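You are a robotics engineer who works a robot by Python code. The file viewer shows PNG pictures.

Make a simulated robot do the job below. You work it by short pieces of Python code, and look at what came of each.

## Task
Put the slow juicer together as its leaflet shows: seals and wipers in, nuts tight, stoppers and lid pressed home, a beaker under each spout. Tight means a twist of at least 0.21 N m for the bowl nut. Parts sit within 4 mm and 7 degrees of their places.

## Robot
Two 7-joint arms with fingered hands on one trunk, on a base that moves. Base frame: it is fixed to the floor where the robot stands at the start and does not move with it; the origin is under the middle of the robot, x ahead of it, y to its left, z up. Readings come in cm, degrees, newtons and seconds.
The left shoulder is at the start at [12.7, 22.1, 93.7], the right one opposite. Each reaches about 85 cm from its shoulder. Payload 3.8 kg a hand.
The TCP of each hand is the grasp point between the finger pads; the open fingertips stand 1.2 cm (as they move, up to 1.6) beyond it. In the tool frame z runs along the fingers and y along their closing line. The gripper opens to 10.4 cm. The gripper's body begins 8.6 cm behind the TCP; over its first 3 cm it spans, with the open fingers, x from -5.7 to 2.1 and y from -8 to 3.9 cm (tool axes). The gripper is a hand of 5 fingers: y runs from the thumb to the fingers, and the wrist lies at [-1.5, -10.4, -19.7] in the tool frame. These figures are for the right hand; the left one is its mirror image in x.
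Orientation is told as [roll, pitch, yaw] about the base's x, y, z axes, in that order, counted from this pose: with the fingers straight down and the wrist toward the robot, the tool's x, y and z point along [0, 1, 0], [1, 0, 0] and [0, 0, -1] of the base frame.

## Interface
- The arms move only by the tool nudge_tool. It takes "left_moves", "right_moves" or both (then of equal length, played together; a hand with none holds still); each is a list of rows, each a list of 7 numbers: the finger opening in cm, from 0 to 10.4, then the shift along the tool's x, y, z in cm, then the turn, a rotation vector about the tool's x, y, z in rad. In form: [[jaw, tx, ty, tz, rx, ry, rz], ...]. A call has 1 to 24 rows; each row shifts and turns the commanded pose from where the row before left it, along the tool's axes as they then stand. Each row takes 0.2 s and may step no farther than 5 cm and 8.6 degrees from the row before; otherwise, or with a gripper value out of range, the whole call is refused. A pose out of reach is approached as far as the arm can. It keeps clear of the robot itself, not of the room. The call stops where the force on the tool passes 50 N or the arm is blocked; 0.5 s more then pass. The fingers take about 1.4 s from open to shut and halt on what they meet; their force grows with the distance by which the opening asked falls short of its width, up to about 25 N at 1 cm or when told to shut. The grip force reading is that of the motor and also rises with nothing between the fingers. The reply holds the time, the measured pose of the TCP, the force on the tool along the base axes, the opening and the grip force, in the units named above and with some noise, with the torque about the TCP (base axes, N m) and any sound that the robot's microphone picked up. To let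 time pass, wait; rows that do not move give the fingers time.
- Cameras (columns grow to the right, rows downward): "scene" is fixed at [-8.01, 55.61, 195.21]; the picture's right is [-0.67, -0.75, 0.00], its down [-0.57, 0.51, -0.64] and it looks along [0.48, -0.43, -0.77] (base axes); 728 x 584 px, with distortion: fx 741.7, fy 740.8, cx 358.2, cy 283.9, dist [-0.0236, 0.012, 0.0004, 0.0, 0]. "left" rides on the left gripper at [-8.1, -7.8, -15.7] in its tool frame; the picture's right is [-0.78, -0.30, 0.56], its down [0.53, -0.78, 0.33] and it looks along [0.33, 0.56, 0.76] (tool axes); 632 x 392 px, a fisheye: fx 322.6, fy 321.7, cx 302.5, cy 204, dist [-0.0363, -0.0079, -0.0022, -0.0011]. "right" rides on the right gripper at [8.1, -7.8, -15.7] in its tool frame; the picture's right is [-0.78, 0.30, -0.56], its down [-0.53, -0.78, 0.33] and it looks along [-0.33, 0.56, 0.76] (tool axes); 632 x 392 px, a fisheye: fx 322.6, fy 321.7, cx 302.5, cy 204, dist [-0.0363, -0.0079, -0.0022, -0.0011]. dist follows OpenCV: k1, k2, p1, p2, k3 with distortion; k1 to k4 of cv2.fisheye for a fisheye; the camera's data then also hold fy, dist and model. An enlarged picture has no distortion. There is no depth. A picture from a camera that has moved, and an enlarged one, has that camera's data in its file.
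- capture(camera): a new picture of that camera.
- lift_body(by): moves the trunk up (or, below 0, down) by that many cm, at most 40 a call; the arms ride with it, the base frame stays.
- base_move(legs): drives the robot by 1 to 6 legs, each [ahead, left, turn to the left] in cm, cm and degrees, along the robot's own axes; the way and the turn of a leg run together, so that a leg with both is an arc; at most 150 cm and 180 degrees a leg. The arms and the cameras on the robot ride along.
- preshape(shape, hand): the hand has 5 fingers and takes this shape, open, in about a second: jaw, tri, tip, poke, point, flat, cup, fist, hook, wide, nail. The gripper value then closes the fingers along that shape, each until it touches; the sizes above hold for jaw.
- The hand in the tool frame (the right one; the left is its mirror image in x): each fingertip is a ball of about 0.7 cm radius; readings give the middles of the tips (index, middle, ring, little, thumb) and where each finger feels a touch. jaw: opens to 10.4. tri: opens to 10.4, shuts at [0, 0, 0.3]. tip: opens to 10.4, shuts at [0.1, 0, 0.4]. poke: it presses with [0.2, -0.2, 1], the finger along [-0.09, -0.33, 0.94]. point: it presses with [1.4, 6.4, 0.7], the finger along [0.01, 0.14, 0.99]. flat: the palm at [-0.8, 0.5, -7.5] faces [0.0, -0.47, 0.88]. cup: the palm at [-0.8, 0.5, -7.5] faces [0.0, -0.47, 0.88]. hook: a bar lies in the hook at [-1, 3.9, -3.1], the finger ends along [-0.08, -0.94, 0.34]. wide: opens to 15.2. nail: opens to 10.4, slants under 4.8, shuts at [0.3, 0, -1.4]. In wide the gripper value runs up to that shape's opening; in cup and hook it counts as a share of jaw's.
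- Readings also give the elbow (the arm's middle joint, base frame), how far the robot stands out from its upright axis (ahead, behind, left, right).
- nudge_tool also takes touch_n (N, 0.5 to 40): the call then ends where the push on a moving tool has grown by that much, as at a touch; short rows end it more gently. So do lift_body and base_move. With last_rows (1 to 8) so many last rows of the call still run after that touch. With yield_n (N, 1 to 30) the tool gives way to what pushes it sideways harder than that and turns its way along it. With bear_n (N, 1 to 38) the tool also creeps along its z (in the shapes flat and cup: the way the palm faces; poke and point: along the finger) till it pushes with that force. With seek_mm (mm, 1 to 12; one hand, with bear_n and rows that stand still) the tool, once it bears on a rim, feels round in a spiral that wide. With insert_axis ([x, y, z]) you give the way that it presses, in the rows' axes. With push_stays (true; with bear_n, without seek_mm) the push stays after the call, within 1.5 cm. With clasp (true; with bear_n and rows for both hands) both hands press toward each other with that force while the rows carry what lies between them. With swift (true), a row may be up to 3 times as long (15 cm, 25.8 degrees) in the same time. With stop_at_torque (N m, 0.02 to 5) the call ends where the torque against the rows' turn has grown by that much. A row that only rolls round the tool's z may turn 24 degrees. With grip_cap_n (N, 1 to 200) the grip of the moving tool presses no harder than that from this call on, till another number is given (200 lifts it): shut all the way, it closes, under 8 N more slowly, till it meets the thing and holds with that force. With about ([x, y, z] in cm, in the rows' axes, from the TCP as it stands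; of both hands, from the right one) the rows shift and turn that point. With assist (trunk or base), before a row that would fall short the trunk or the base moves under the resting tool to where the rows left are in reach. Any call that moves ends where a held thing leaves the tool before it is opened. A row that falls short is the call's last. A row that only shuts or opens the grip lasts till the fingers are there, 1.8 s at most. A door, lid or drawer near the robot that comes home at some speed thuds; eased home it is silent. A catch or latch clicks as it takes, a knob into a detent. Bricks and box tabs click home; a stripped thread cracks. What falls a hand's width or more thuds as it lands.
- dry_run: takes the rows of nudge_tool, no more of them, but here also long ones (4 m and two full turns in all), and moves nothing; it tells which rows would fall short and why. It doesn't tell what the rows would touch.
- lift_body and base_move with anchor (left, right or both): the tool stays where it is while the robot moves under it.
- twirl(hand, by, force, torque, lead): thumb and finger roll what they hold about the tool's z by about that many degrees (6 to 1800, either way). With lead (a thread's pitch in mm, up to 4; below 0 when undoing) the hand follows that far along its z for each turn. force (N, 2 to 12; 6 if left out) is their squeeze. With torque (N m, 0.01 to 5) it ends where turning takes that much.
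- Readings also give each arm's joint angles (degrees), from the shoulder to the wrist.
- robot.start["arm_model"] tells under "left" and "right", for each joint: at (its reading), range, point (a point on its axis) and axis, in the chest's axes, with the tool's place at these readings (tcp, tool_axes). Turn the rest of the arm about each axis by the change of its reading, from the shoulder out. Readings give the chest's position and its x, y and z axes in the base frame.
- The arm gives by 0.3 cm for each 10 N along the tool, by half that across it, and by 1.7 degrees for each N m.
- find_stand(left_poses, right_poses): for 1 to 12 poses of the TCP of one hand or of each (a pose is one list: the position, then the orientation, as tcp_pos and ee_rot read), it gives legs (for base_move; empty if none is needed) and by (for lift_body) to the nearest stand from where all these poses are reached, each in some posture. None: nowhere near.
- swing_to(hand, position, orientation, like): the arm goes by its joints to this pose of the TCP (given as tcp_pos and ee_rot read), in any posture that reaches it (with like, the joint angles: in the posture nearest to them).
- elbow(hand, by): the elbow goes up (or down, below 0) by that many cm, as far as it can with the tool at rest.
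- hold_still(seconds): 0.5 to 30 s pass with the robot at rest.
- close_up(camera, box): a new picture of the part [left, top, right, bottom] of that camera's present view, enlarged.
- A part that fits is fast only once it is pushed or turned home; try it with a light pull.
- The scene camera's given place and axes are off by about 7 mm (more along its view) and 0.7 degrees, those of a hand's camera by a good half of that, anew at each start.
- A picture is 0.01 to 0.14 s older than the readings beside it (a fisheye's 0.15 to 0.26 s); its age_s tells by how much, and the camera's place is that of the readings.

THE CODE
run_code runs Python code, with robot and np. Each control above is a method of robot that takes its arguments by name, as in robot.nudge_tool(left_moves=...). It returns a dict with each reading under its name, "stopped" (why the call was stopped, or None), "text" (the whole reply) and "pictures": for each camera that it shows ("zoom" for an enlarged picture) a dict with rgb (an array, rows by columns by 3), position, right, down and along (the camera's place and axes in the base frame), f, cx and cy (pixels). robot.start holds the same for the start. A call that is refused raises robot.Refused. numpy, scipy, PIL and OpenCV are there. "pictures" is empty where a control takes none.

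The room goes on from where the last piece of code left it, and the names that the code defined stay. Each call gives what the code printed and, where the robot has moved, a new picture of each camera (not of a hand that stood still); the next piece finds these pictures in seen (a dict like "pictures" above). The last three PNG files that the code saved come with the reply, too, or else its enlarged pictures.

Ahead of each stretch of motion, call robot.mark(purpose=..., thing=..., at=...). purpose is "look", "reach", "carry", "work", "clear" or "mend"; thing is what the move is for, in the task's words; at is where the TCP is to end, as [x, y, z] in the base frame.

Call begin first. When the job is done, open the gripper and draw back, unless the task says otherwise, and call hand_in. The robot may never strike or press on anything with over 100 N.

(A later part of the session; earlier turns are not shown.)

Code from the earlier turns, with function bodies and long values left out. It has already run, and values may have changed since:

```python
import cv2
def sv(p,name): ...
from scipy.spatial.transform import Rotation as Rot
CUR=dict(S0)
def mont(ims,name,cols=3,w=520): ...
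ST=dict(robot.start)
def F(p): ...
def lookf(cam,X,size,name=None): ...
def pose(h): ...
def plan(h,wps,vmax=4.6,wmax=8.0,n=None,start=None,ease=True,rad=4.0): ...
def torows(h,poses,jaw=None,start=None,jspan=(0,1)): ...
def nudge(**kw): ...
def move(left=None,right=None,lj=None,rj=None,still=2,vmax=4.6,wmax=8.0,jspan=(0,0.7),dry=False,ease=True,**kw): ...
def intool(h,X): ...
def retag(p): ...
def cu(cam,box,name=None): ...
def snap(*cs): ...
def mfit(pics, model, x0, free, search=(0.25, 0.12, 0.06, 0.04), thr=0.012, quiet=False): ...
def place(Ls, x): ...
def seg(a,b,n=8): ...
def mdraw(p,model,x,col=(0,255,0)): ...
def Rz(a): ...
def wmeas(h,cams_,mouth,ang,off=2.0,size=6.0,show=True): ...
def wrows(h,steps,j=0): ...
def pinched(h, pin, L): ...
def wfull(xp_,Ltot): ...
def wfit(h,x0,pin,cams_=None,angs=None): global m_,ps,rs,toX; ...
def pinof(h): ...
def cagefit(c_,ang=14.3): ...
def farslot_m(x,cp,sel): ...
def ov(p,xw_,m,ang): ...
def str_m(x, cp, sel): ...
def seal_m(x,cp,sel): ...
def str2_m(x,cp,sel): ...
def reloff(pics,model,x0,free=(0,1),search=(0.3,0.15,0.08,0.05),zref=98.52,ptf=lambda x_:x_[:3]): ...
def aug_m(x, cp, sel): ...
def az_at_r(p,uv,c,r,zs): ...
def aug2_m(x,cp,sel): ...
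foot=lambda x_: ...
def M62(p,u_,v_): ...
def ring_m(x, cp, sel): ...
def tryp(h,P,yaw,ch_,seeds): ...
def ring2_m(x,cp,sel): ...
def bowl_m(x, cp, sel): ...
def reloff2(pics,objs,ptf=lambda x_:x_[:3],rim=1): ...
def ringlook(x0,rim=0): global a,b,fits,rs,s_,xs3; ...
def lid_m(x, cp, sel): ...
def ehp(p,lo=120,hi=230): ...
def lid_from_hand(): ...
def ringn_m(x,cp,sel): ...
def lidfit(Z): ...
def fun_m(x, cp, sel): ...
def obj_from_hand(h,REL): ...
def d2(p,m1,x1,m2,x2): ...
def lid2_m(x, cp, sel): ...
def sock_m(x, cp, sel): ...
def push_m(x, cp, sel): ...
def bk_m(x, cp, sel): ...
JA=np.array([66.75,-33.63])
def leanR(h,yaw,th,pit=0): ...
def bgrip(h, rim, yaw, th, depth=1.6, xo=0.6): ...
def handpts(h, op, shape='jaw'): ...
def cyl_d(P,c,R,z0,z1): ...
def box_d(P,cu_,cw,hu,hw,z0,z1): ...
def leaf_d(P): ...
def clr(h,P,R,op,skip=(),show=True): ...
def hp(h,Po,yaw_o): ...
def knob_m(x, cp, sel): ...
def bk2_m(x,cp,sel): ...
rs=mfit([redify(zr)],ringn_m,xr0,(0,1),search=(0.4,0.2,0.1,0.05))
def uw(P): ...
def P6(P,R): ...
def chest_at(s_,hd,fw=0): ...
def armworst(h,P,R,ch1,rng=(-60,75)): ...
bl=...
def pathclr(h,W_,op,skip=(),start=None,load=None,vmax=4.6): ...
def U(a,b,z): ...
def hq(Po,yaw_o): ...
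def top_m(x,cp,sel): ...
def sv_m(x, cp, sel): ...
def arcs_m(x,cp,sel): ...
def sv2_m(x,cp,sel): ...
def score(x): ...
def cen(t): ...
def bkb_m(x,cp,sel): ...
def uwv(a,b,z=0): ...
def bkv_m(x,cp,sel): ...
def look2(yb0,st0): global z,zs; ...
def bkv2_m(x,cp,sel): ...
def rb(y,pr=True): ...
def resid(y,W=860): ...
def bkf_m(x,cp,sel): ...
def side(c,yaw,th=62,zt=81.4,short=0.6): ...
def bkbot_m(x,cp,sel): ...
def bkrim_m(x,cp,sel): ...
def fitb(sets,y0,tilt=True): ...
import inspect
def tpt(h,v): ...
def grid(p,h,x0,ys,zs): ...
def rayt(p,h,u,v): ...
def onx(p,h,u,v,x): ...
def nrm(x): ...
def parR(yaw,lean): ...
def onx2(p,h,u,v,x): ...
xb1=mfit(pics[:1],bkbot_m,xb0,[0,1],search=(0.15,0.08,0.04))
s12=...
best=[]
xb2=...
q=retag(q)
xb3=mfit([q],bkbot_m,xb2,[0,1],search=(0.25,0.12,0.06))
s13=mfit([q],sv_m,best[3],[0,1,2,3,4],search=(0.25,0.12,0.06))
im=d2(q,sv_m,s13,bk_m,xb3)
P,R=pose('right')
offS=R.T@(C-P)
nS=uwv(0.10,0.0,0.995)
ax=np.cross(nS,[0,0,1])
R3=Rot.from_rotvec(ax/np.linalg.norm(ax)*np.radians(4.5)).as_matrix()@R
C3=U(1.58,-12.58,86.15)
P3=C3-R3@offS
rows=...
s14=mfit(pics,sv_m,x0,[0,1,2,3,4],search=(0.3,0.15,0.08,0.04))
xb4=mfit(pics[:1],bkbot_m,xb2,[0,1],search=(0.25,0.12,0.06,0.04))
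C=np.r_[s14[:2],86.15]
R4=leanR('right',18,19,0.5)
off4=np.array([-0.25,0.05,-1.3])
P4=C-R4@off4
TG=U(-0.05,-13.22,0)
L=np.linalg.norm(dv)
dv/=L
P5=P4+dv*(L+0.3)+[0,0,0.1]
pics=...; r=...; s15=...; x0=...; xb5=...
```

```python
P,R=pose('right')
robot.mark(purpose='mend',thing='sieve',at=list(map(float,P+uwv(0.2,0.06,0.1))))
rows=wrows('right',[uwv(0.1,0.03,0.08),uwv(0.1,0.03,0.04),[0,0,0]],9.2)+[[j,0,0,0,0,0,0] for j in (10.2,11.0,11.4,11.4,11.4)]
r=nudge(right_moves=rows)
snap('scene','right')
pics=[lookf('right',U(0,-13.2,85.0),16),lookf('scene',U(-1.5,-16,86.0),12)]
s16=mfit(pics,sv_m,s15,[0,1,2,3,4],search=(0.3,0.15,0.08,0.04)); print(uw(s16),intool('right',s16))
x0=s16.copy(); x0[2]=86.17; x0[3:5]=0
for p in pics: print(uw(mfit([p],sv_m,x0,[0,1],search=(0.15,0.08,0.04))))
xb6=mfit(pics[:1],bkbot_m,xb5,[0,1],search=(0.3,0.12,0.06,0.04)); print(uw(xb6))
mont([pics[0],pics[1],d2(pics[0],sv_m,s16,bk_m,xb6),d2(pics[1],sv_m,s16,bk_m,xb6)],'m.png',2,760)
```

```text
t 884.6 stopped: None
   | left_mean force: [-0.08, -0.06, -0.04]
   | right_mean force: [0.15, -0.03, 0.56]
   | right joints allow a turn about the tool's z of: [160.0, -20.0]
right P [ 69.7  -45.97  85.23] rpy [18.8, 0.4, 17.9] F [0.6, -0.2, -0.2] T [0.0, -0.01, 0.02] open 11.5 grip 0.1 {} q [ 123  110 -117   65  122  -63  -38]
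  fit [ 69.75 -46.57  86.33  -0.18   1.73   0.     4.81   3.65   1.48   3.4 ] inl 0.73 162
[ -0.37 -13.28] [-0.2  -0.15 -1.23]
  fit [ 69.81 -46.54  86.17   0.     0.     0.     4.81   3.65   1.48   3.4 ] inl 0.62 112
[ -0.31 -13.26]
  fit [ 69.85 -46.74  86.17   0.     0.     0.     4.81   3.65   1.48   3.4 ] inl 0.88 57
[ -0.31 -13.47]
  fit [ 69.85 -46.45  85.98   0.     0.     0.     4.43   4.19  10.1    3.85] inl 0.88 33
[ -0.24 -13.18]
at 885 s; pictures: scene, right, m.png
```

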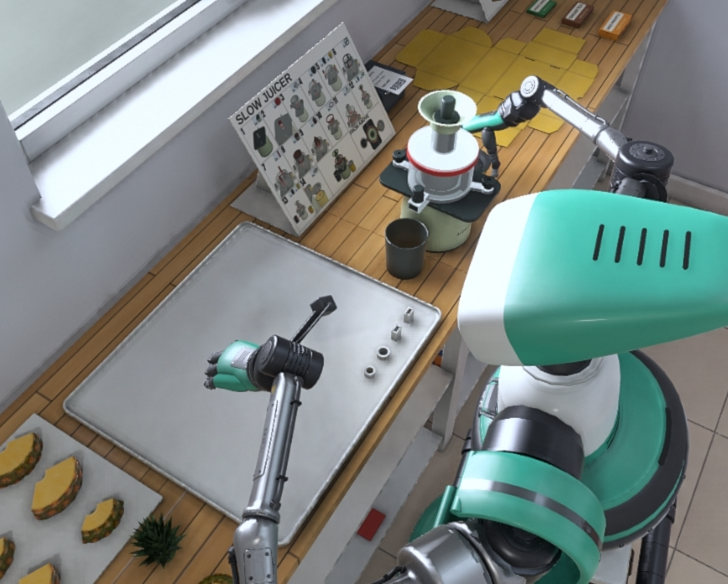

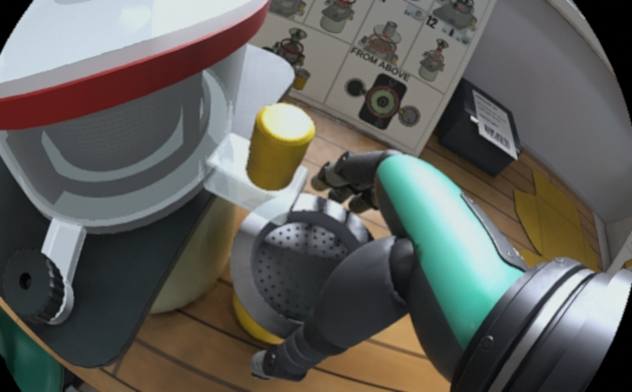

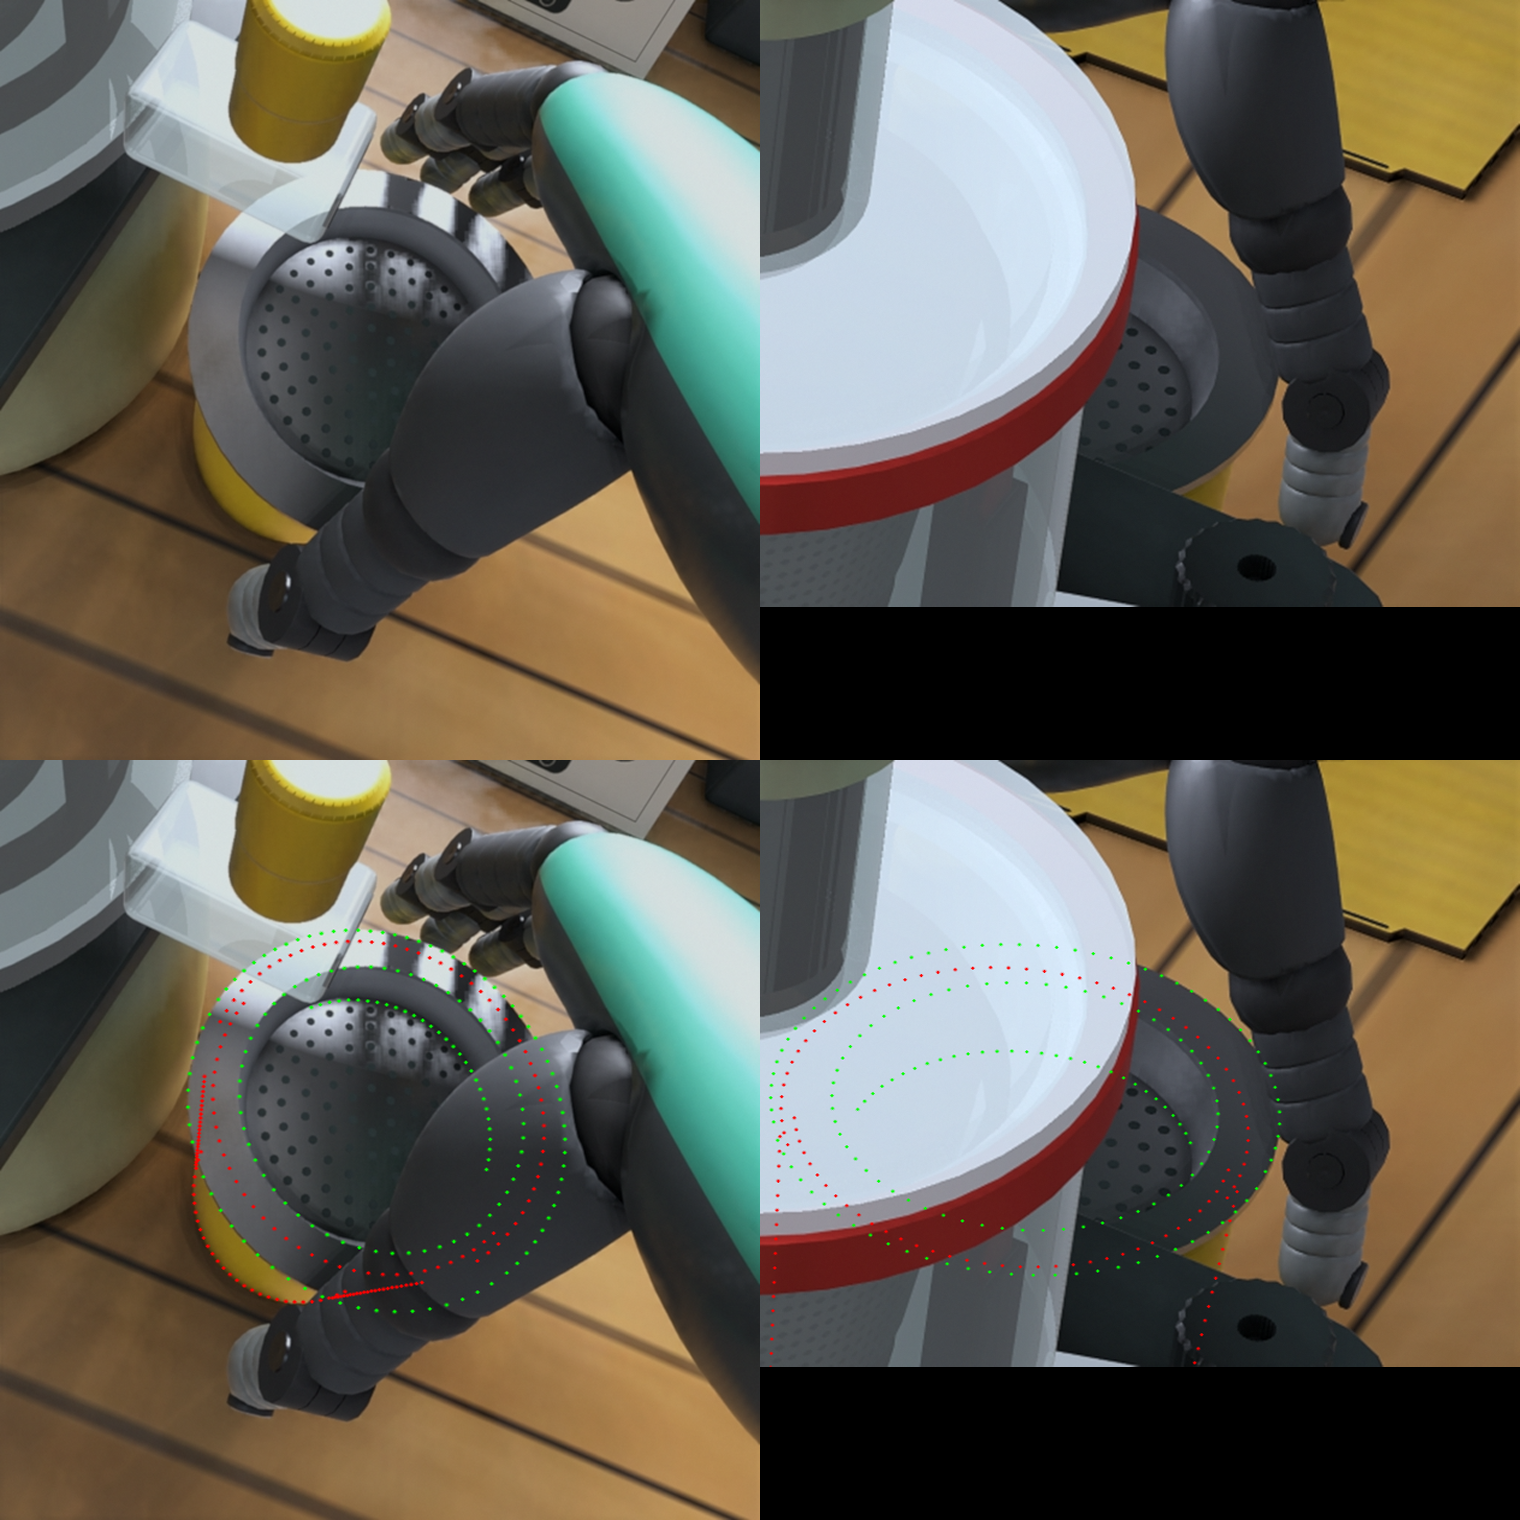

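```python
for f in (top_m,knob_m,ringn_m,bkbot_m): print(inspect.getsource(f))
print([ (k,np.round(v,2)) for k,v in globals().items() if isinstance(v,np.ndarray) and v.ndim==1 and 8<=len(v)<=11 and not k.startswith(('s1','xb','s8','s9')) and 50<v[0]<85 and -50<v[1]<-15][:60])
a=lookf('right',U(0,-9.2,93),8); b=lookf('scene',U(0,0,96),30); c=lookf('right',U(-11,0,93),7); d=lookf('right',U(-3,-6,80),16)
mont([a,b,c,d],'m.png',2,760)
```

```text
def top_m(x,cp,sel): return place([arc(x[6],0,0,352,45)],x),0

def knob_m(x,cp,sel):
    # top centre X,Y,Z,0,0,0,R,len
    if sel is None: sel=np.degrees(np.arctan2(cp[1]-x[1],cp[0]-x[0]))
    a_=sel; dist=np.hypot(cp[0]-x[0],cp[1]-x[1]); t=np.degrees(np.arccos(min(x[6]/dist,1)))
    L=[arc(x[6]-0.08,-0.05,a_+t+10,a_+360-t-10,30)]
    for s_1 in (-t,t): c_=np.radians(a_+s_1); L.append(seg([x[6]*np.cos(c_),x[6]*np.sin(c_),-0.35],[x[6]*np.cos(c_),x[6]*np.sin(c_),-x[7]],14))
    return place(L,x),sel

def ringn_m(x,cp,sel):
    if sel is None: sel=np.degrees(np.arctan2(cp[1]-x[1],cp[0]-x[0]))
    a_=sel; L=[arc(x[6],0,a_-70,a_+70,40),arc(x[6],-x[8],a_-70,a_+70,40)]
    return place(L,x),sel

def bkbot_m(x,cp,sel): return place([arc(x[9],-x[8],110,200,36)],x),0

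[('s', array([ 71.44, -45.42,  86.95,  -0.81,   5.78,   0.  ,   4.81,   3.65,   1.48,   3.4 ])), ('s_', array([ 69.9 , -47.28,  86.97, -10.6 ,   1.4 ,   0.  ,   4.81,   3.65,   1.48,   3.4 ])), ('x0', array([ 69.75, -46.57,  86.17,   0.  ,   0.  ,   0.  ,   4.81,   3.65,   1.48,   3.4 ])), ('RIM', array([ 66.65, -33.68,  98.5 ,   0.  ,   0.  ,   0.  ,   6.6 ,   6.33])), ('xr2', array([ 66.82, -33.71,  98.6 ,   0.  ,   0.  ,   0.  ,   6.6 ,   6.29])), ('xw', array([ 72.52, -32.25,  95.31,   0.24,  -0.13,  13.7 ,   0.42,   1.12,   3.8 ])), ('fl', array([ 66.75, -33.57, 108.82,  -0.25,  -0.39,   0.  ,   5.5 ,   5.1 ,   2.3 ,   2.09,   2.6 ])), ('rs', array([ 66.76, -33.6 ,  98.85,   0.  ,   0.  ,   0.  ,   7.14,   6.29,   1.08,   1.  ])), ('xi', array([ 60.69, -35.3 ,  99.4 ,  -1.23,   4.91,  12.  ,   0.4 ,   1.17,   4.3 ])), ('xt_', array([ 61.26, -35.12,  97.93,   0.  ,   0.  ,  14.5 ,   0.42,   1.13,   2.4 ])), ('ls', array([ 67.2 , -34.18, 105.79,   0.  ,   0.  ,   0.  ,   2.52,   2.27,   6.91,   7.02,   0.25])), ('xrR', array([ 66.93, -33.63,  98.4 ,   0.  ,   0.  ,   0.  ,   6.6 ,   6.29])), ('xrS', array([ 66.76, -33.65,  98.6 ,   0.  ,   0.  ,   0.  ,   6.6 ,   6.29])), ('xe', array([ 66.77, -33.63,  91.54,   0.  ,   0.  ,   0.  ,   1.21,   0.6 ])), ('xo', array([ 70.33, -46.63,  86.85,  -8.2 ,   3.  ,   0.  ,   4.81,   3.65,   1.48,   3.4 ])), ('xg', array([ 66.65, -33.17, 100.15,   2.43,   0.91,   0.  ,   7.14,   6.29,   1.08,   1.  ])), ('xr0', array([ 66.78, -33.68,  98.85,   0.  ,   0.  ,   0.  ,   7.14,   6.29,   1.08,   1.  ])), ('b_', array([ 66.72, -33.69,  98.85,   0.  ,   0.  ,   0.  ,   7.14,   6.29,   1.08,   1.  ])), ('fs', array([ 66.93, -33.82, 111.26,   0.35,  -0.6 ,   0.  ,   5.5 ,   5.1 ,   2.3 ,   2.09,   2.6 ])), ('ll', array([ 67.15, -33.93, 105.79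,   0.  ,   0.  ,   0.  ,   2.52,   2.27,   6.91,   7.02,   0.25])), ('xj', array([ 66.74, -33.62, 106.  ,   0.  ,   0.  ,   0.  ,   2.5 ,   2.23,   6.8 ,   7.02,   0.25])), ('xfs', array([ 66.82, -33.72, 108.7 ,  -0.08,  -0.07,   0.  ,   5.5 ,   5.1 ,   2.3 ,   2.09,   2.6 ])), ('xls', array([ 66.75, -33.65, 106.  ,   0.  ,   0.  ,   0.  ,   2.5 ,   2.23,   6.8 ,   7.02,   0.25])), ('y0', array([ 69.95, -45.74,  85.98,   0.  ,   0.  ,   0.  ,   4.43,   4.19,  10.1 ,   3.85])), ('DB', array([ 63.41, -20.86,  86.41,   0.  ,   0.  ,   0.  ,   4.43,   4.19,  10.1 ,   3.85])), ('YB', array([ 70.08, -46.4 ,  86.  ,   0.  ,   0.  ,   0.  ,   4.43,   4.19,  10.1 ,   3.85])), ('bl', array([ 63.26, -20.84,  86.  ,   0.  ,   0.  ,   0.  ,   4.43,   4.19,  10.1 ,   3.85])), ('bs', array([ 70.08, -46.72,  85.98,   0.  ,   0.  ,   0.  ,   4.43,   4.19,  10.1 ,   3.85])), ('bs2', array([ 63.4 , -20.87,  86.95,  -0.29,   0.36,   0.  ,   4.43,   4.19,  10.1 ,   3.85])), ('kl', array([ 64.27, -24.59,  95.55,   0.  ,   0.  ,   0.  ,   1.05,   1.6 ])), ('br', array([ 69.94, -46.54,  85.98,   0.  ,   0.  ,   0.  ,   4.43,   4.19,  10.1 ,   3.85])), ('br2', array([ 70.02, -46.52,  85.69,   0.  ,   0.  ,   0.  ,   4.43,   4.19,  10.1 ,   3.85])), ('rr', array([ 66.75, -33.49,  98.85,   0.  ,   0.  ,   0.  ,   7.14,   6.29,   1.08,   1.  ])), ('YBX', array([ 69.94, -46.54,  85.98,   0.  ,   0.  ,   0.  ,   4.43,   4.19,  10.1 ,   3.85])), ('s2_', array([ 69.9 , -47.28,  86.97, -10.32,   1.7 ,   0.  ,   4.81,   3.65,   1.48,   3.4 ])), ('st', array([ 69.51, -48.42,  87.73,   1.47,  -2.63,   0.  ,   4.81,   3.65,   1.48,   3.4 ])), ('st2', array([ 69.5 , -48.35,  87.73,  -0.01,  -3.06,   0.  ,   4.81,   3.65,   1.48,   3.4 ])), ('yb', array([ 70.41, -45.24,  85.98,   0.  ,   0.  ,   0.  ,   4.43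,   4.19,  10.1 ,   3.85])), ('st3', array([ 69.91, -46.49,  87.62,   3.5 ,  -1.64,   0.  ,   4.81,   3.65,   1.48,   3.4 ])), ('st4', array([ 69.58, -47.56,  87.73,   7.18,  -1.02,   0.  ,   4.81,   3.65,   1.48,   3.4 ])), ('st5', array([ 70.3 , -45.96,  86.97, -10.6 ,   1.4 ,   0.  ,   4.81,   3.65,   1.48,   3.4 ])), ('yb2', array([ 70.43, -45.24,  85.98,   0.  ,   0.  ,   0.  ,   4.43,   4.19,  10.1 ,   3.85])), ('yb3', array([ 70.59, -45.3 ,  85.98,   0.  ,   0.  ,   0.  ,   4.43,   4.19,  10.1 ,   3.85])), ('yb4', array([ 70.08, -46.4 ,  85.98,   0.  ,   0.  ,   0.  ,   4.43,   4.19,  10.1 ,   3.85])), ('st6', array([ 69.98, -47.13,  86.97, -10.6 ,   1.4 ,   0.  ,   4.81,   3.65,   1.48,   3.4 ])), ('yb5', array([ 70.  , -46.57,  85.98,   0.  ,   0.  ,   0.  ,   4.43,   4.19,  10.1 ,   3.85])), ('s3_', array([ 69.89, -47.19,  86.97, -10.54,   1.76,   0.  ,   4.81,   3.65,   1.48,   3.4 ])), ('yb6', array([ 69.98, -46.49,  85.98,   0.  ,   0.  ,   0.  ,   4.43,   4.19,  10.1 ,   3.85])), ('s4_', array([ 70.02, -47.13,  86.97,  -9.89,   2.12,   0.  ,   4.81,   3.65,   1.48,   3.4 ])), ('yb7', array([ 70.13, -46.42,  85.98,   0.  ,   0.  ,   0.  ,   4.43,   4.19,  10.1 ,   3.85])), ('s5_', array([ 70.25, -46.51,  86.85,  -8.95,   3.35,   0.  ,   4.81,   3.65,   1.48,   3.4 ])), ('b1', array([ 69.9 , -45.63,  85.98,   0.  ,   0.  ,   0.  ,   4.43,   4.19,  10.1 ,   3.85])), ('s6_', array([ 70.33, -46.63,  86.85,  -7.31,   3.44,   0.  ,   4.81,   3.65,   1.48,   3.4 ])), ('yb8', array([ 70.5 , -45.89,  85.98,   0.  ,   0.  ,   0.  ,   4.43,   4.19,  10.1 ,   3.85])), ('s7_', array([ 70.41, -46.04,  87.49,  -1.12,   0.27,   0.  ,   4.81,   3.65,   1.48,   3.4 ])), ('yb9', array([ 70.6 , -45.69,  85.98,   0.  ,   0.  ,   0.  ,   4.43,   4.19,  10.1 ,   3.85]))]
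at 888 s; pictures: m.png
```

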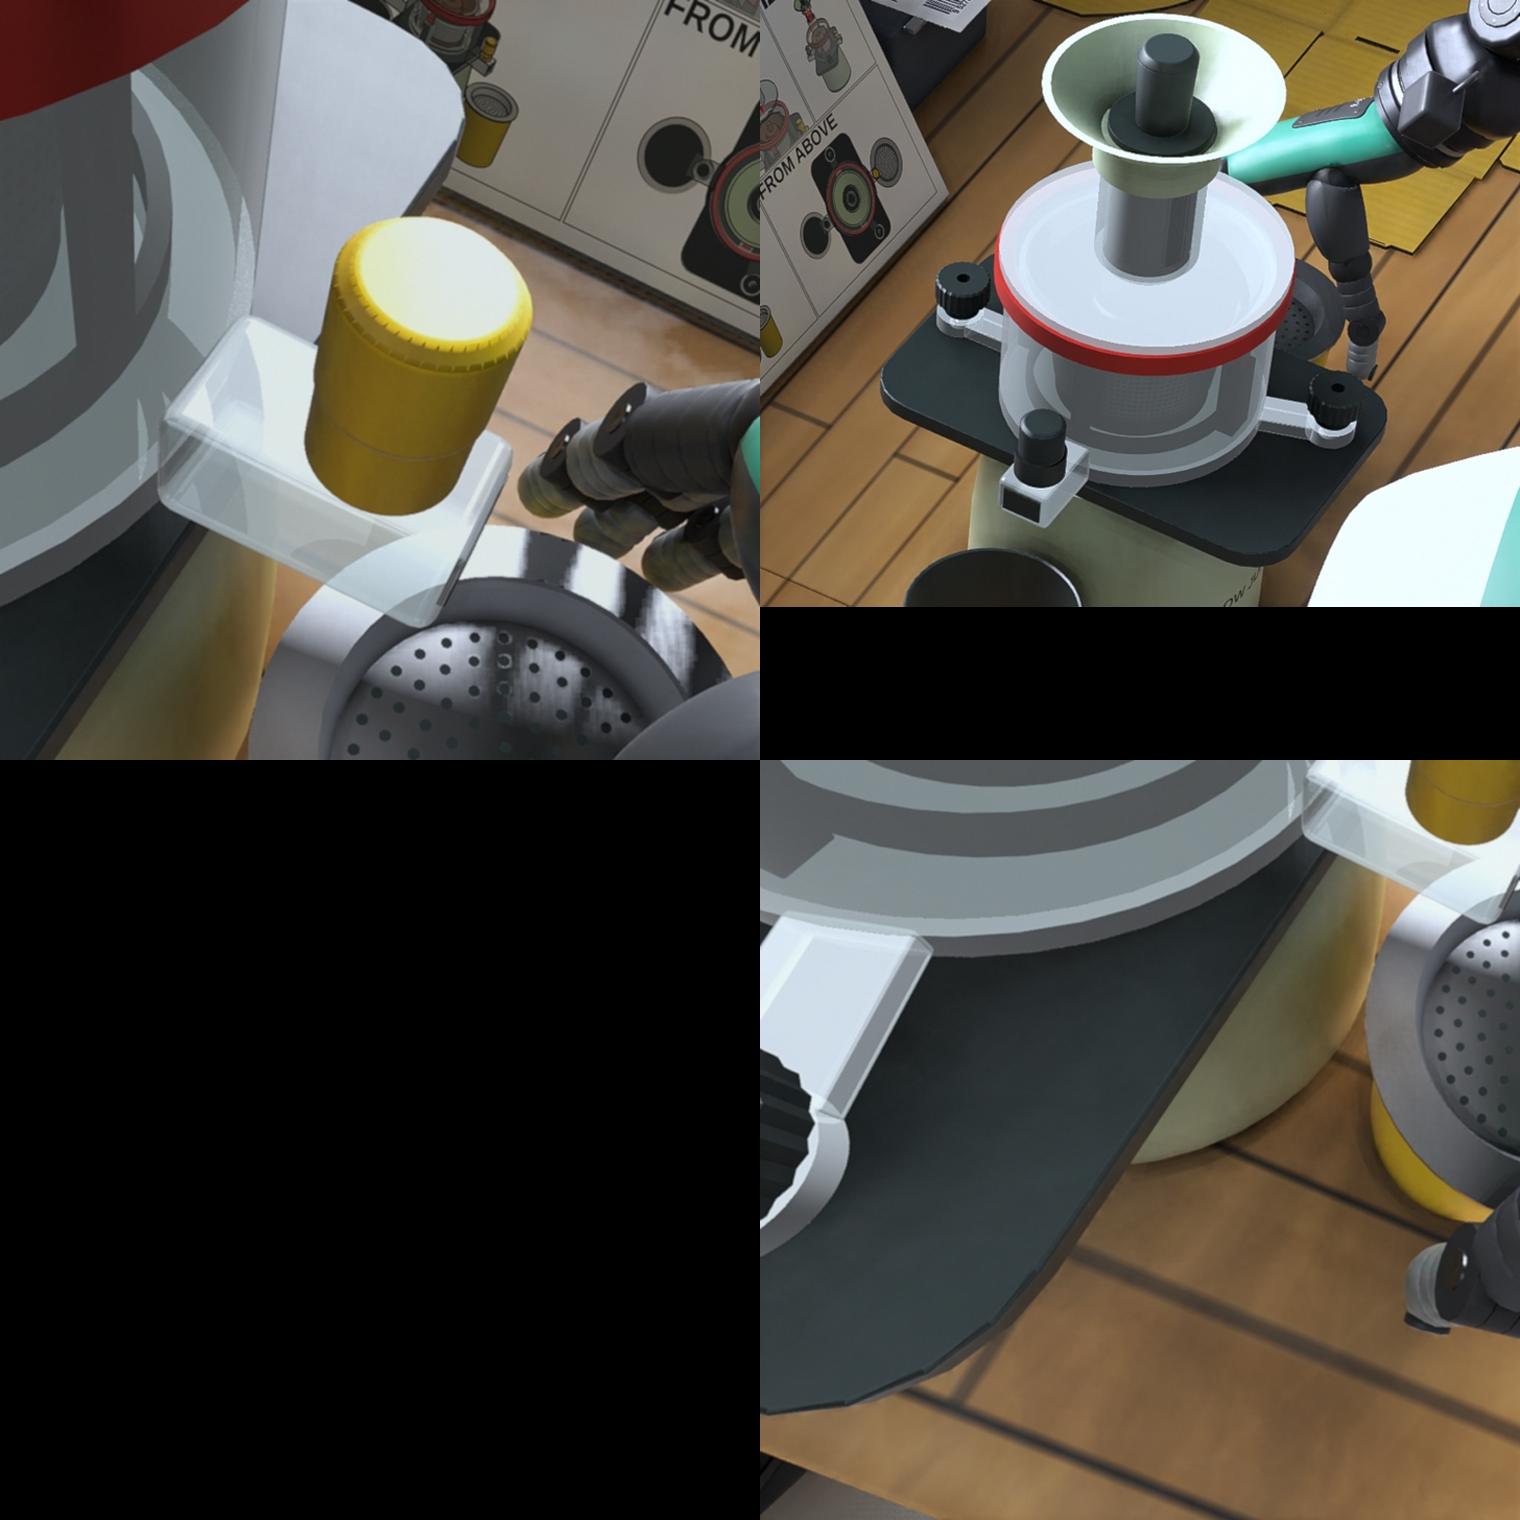

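```python
def onzp(p,u,v,z):
    q=F(p); s=max(p['rgb'].shape[:2])/760
    d=np.array(q['along'])+np.array(q['right'])*((u+.5)*s-.5-q['cx'])/q['f']+np.array(q['down'])*((v+.5)*s-.5-q['cy'])/q['f']
    o=np.array(q['position']); return o+d*(z-o[2])/d[2]
k0=np.r_[U(-0.1,-9.2,95.55),0,0,0,1.05,1.6]
ky=mfit([a],knob_m,k0,[0,1]); print('yellow stopper',uw(ky))
ky2=mfit([a],knob_m,ky,[0,1,2]); print('free z',uw(ky2),ky2[2].round(2))
kd=mfit([b],knob_m,np.r_[U(-0.1,9.2,95.55),0,0,0,1.05,1.6],[0,1]); print('dark stopper',uw(kd))
rg=mfit([b],ringn_m,rs,[0,1]); print('ring',uw(rg))
for z in (93.5,94.0,94.5):
    n1=onzp(b,203,279,z); n2=onzp(b,577,388,z); print(z,uw(n1),uw(n2),uw((n1+n2)/2),np.degrees(np.arctan2(*(n1-n2)[1::-1])).round(2))
for z in (92.0,92.5):
    print('spout top corners',z,[uw(onzp(a,*p_,z)) for p_ in ((166,421),(248,316),(508,446),(432,572))])
print('spout bottom',[uw(onzp(a,*p_,90.3)) for p_ in ((160,500),(428,626))])
print('plate edge',[uw(onzp(d,*p_,90.2)) for p_ in ((570,105),(400,340),(285,505))])
mont([mdraw(a,knob_m,ky),d2(b,knob_m,kd,ringn_m,rg)],'m.png',2,760)
```

```text
fit [ 68.77 -42.61  95.55   0.     0.     0.     1.05   1.6 ] inl 0.91 57
yellow stopper [-0.32 -9.2 ]
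  fit [ 68.82 -42.59  95.5    0.     0.     0.     1.05   1.6 ] inl 0.91 56
free z [-0.26 -9.19] 95.5
  fit [ 64.3  -24.63  95.55   0.     0.     0.     1.05   1.6 ] inl 0.64 55
dark stopper [-0.09  9.33]
  fit [ 66.79 -33.63  98.85   0.     0.     0.     7.14   6.29   1.08   1.  ] inl 0.86 59
ring [ 0.04 -0.01]
93.5 [9.6  0.57] [-9.74 -2.46] [-0.07 -0.94] 23.55
94.0 [9.31 1.09] [-9.93 -1.93] [-0.31 -0.42] 23.55
94.5 [9.02 1.6 ] [-10.13  -1.4 ] [-0.56  0.1 ] 23.55
spout top corners 92.0 [array([-1.  , -6.59]), array([ 1.11, -6.61]), array([  1.08, -10.57]), array([ -1.28, -10.41])]
spout top corners 92.5 [array([-1.31, -6.77]), array([ 0.7 , -6.79]), array([  0.67, -10.57]), array([ -1.58, -10.42])]
spout bottom [array([-1.12, -6.58]), array([ -1.06, -10.67])]
plate edge [array([-1.42, -7.33]), array([-6.44, -7.18]), array([-8.92, -7.16])]
at 888 s; pictures: m.png
```

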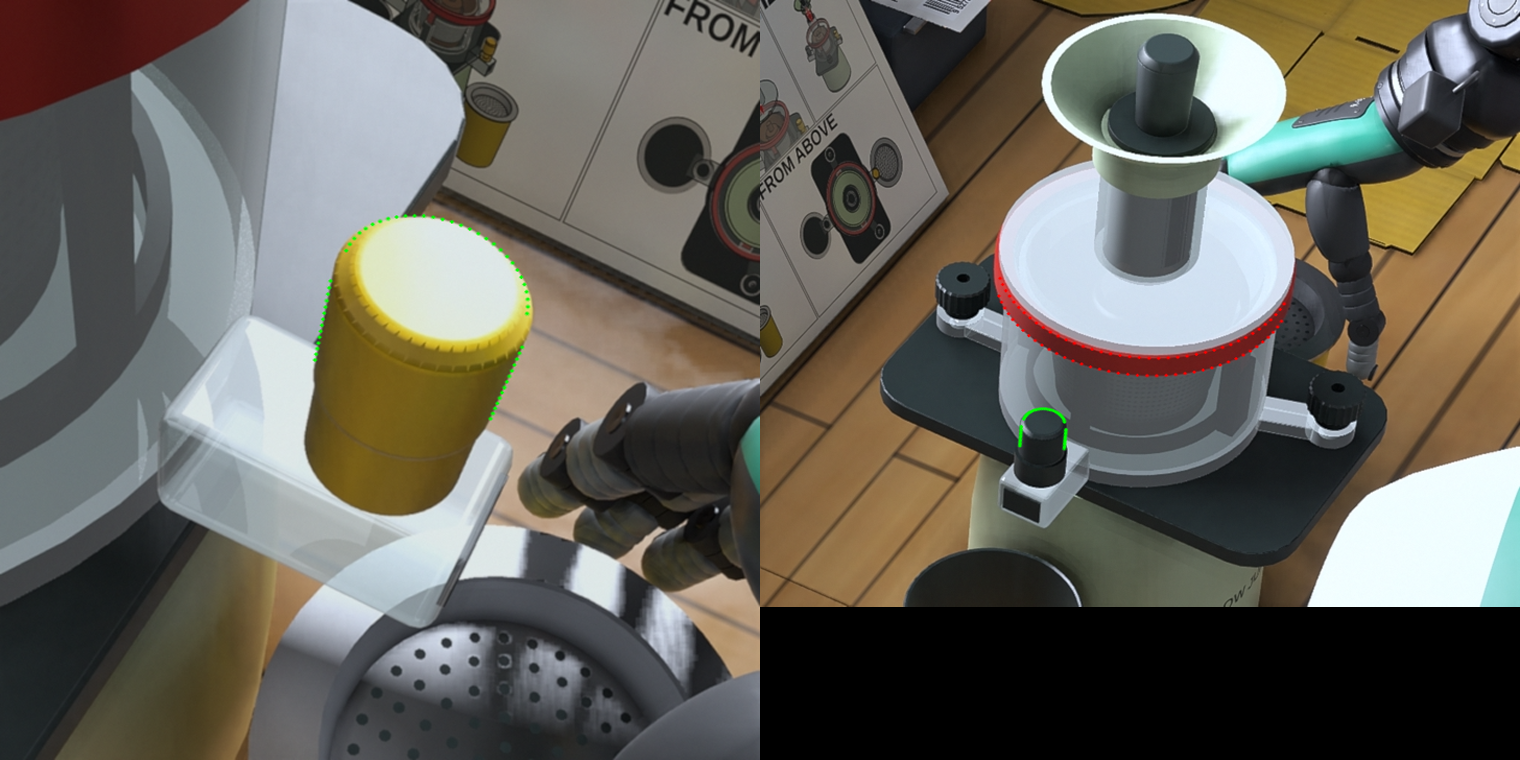

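```python
lf=cu('right',[335,55,430,145])
pl=lookf('scene',U(0,0,90.2),29)
def rrect(x,cp,sel):
    L,W,r=x[6],x[7],x[8]; out=[]
    out.append(seg([-L,-W+r,0],[-L,W-r,0],24)); out.append(seg([L,-2.5,0],[L,W-r,0],20))
    out.append(seg([-L+r,W,0],[-3,W,0],20)); out.append(seg([4,W,0],[L-r,W,0],20)); out.append(seg([-L+r,-W,0],[-5.5,-W,0],14))
    return place(out,x),0
sv(lf['rgb'],'lf.png'); sv(cv2.resize(pl['rgb'],None,fx=2,fy=2,interpolation=cv2.INTER_CUBIC),'pl.png'); print(lf['rgb'].shape,pl['rgb'].shape)
```

```text
(632, 632, 3) (581, 728, 3)
at 890 s; pictures: lf.png, pl.png
```

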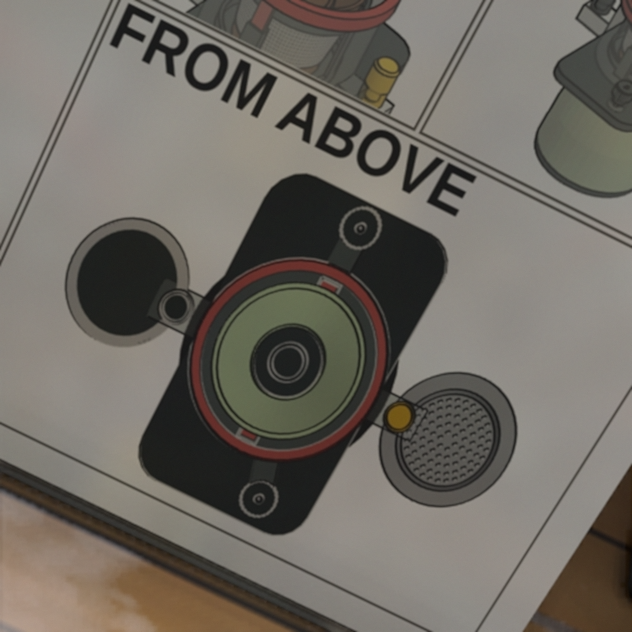

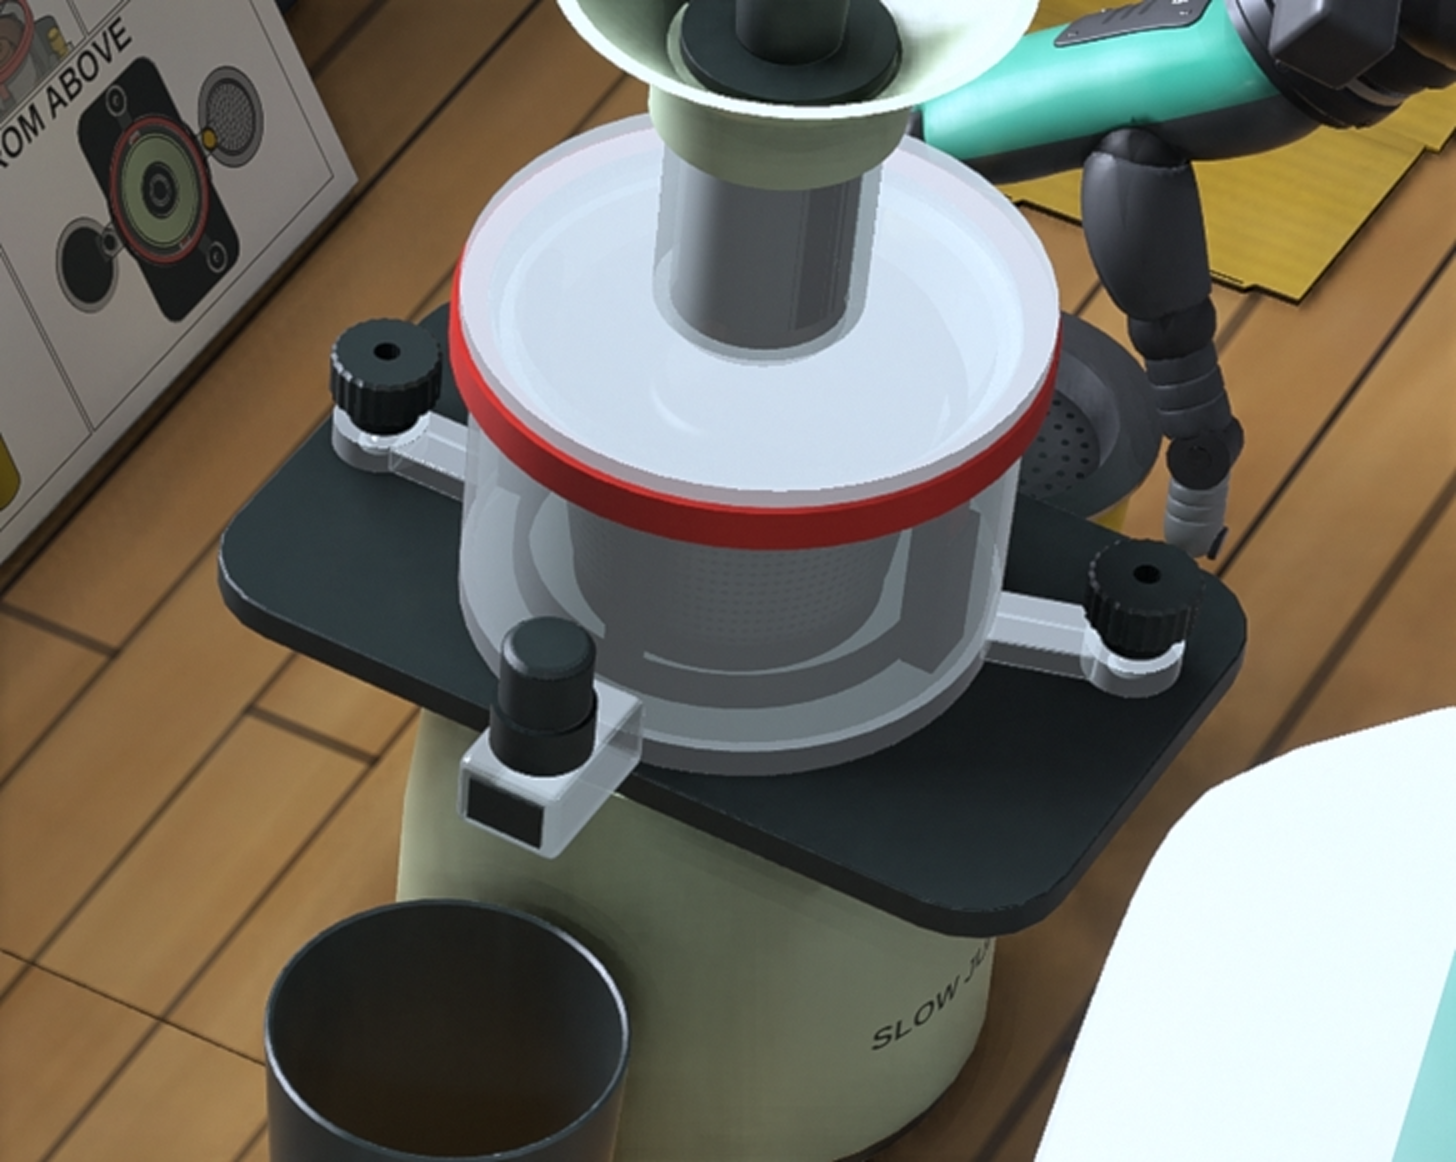

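```python
def plate_m(x,cp,sel):
    L,W,T=x[6],x[7],x[8]; r=2.6
    return place([seg([-L+r,W,-T],[-2.5,W,-T],30),seg([2.5,W,-T],[L-r,W,-T],30),seg([-L+r,-W,0],[-6.5,-W,0],12),seg([L,1.8,0],[L,W-r,0],14),seg([-L,-W+r,-T],[-L,W-r,-T],30)],x),0
for L0 in (12.0,12.5,13.0):
    xp=mfit([pl],plate_m,np.r_[JA,90.2,0,0,14.6,L0,7.0,1.1],[0,1,5,6,7],search=(0.5,0.25,0.12,0.06)); print(uw(xp),xp[5].round(2))
db=lookf('scene',U(0,13.2,82),16)
xd=mfit([db],bk_m,bl,[0,1]); print('dark beaker',uw(xd))
xd2=mfit([db],bk_m,bl,[0,1,2]); print('dark beaker',uw(xd2),xd2[2])
sp=lookf('scene',U(0,9.5,93.5),7)
kd=mfit([sp],knob_m,kd,[0,1]); print('dark stopper',uw(kd))
mont([mdraw(pl,plate_m,xp),mdraw(db,bk_m,xd),mdraw(sp,knob_m,kd)],'m.png',2,760)
```

```text
fit [ 66.73 -33.73  90.2    0.     0.    14.67  11.53   6.87   1.1 ] inl 0.98 111
[-0.04 -0.09] 14.67
  fit [ 66.96 -33.66  90.2    0.     0.    14.66  12.85   6.86   1.1 ] inl 0.78 95
[ 0.2  -0.09] 14.66
  fit [ 66.98 -33.66  90.2    0.     0.    14.67  12.86   6.86   1.1 ] inl 0.78 96
[ 0.21 -0.09] 14.67
  fit [ 63.31 -20.98  86.     0.     0.     0.     4.43   4.19  10.1    3.85] inl 0.74 141
dark beaker [-0.13 13.11]
  fit [ 63.62 -21.29  85.49   0.     0.     0.     4.43   4.19  10.1    3.85] inl 0.81 155
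dark beaker [ 0.09 12.73] 85.48692772189013
  fit [ 64.27 -24.64  95.55   0.     0.     0.     1.05   1.6 ] inl 0.91 57
dark stopper [-0.13  9.33]
at 892 s; pictures: m.png
```

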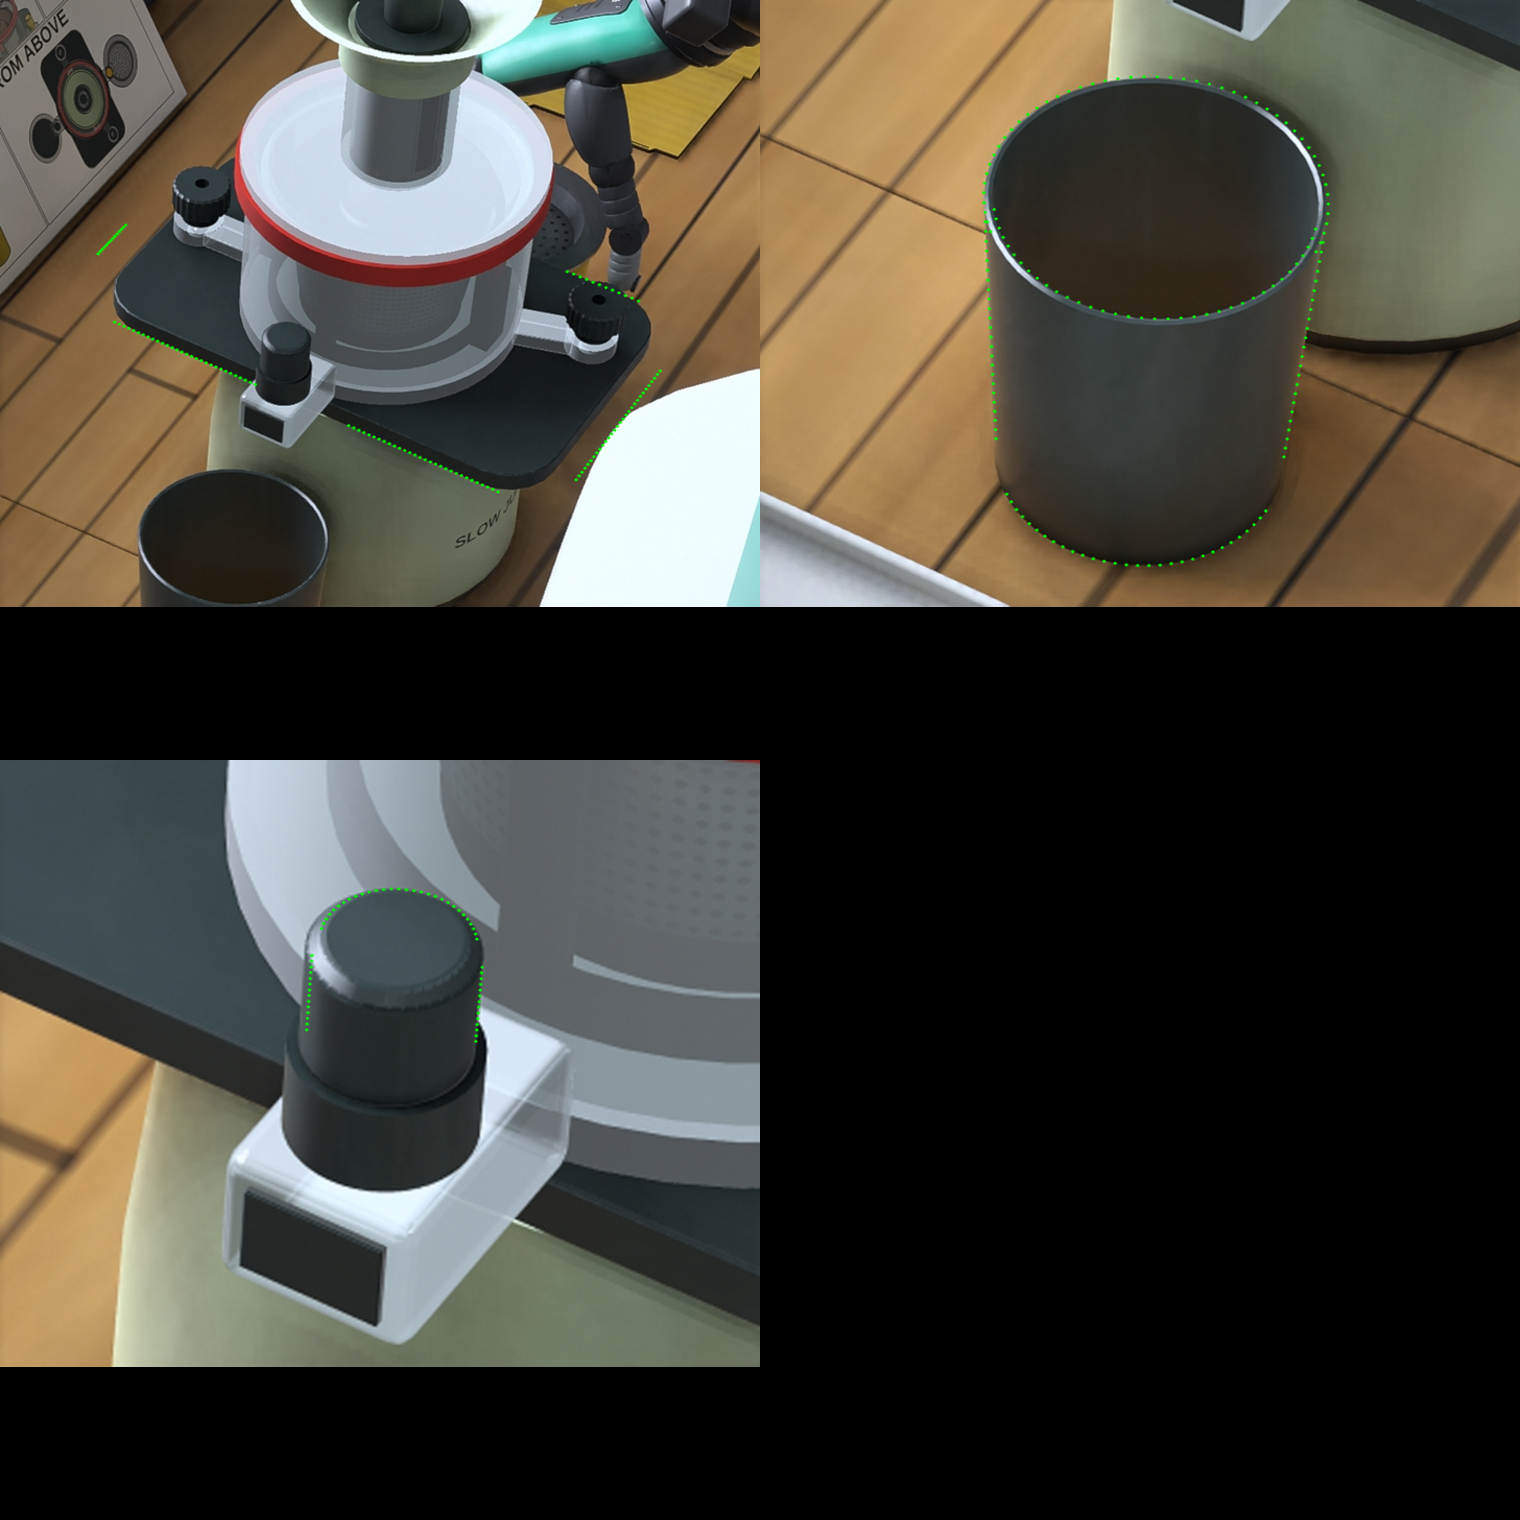

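```python
P,R=pose('right')
robot.mark(purpose='mend',thing='yellow beaker',at=list(map(float,P+uwv(0.3,0.05,0))))
rows=[[j,0,0,0,0,0,0] for j in (10.7,10.0,9.2,9.2)]+wrows('right',[uwv(0.1,0.02,0),uwv(0.12,0.02,0),uwv(0.08,0.01,0),[0,0,0],[0,0,0]],9.2)+[[j,0,0,0,0,0,0] for j in (10.2,11.0,11.4,11.4,11.4)]
r=nudge(right_moves=rows,grip_cap_n=3)
snap('scene','right')
pics=[lookf('right',U(0,-13.2,85.0),16),lookf('scene',U(-1.5,-16,86.0),12)]
s17=mfit(pics,sv_m,s16,[0,1,2,3,4],search=(0.3,0.15,0.08,0.04)); print(uw(s17),intool('right',s17))
x0=s17.copy(); x0[2]=86.17; x0[3:5]=0
for p in pics: print(uw(mfit([p],sv_m,x0,[0,1],search=(0.15,0.08,0.04))))
xb7=mfit(pics[:1],bkbot_m,xb6,[0,1],search=(0.3,0.12,0.06,0.04)); print(uw(xb7))
a=lookf('right',U(0,-9.2,93),8); print('stopper',uw(mfit([a],knob_m,ky2,[0,1])))
mont([pics[0],pics[1],d2(pics[0],sv_m,s17,bk_m,xb7),d2(pics[1],sv_m,s17,bk_m,xb7)],'m.png',2,760)
```

```text
t 897.2 stopped: None
   | left_mean force: [0.06, 0.06, 0.16]
   | right_mean force: [-0.18, -0.07, 0.89]
   | right joints allow a turn about the tool's z of: [160.0, -20.0]
right P [ 70.02 -45.9   85.31] rpy [18.8, 0.4, 17.9] F [0.0, 0.2, 0.5] T [0.01, -0.03, 0.03] open 11.4 grip 0.1 {} q [ 123  109 -117   65  123  -63  -38]
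  fit [ 69.96 -46.53  86.35   0.77   1.63   0.     4.81   3.65   1.48   3.4 ] inl 0.77 154
[ -0.15 -13.29] [-0.22 -0.25 -1.17]
  fit [ 70.04 -46.49  86.17   0.     0.     0.     4.81   3.65   1.48   3.4 ] inl 0.79 105
[ -0.07 -13.27]
  fit [ 69.99 -46.64  86.17   0.     0.     0.     4.81   3.65   1.48   3.4 ] inl 0.84 56
[ -0.15 -13.4 ]
  fit [ 70.01 -46.42  85.98   0.     0.     0.     4.43   4.19  10.1    3.85] inl 0.88 33
[ -0.07 -13.2 ]
  fit [ 68.98 -42.62  95.5    0.     0.     0.     1.05   1.6 ] inl 0.94 51
stopper [-0.12 -9.26]
at 898 s; pictures: scene, m.png
```

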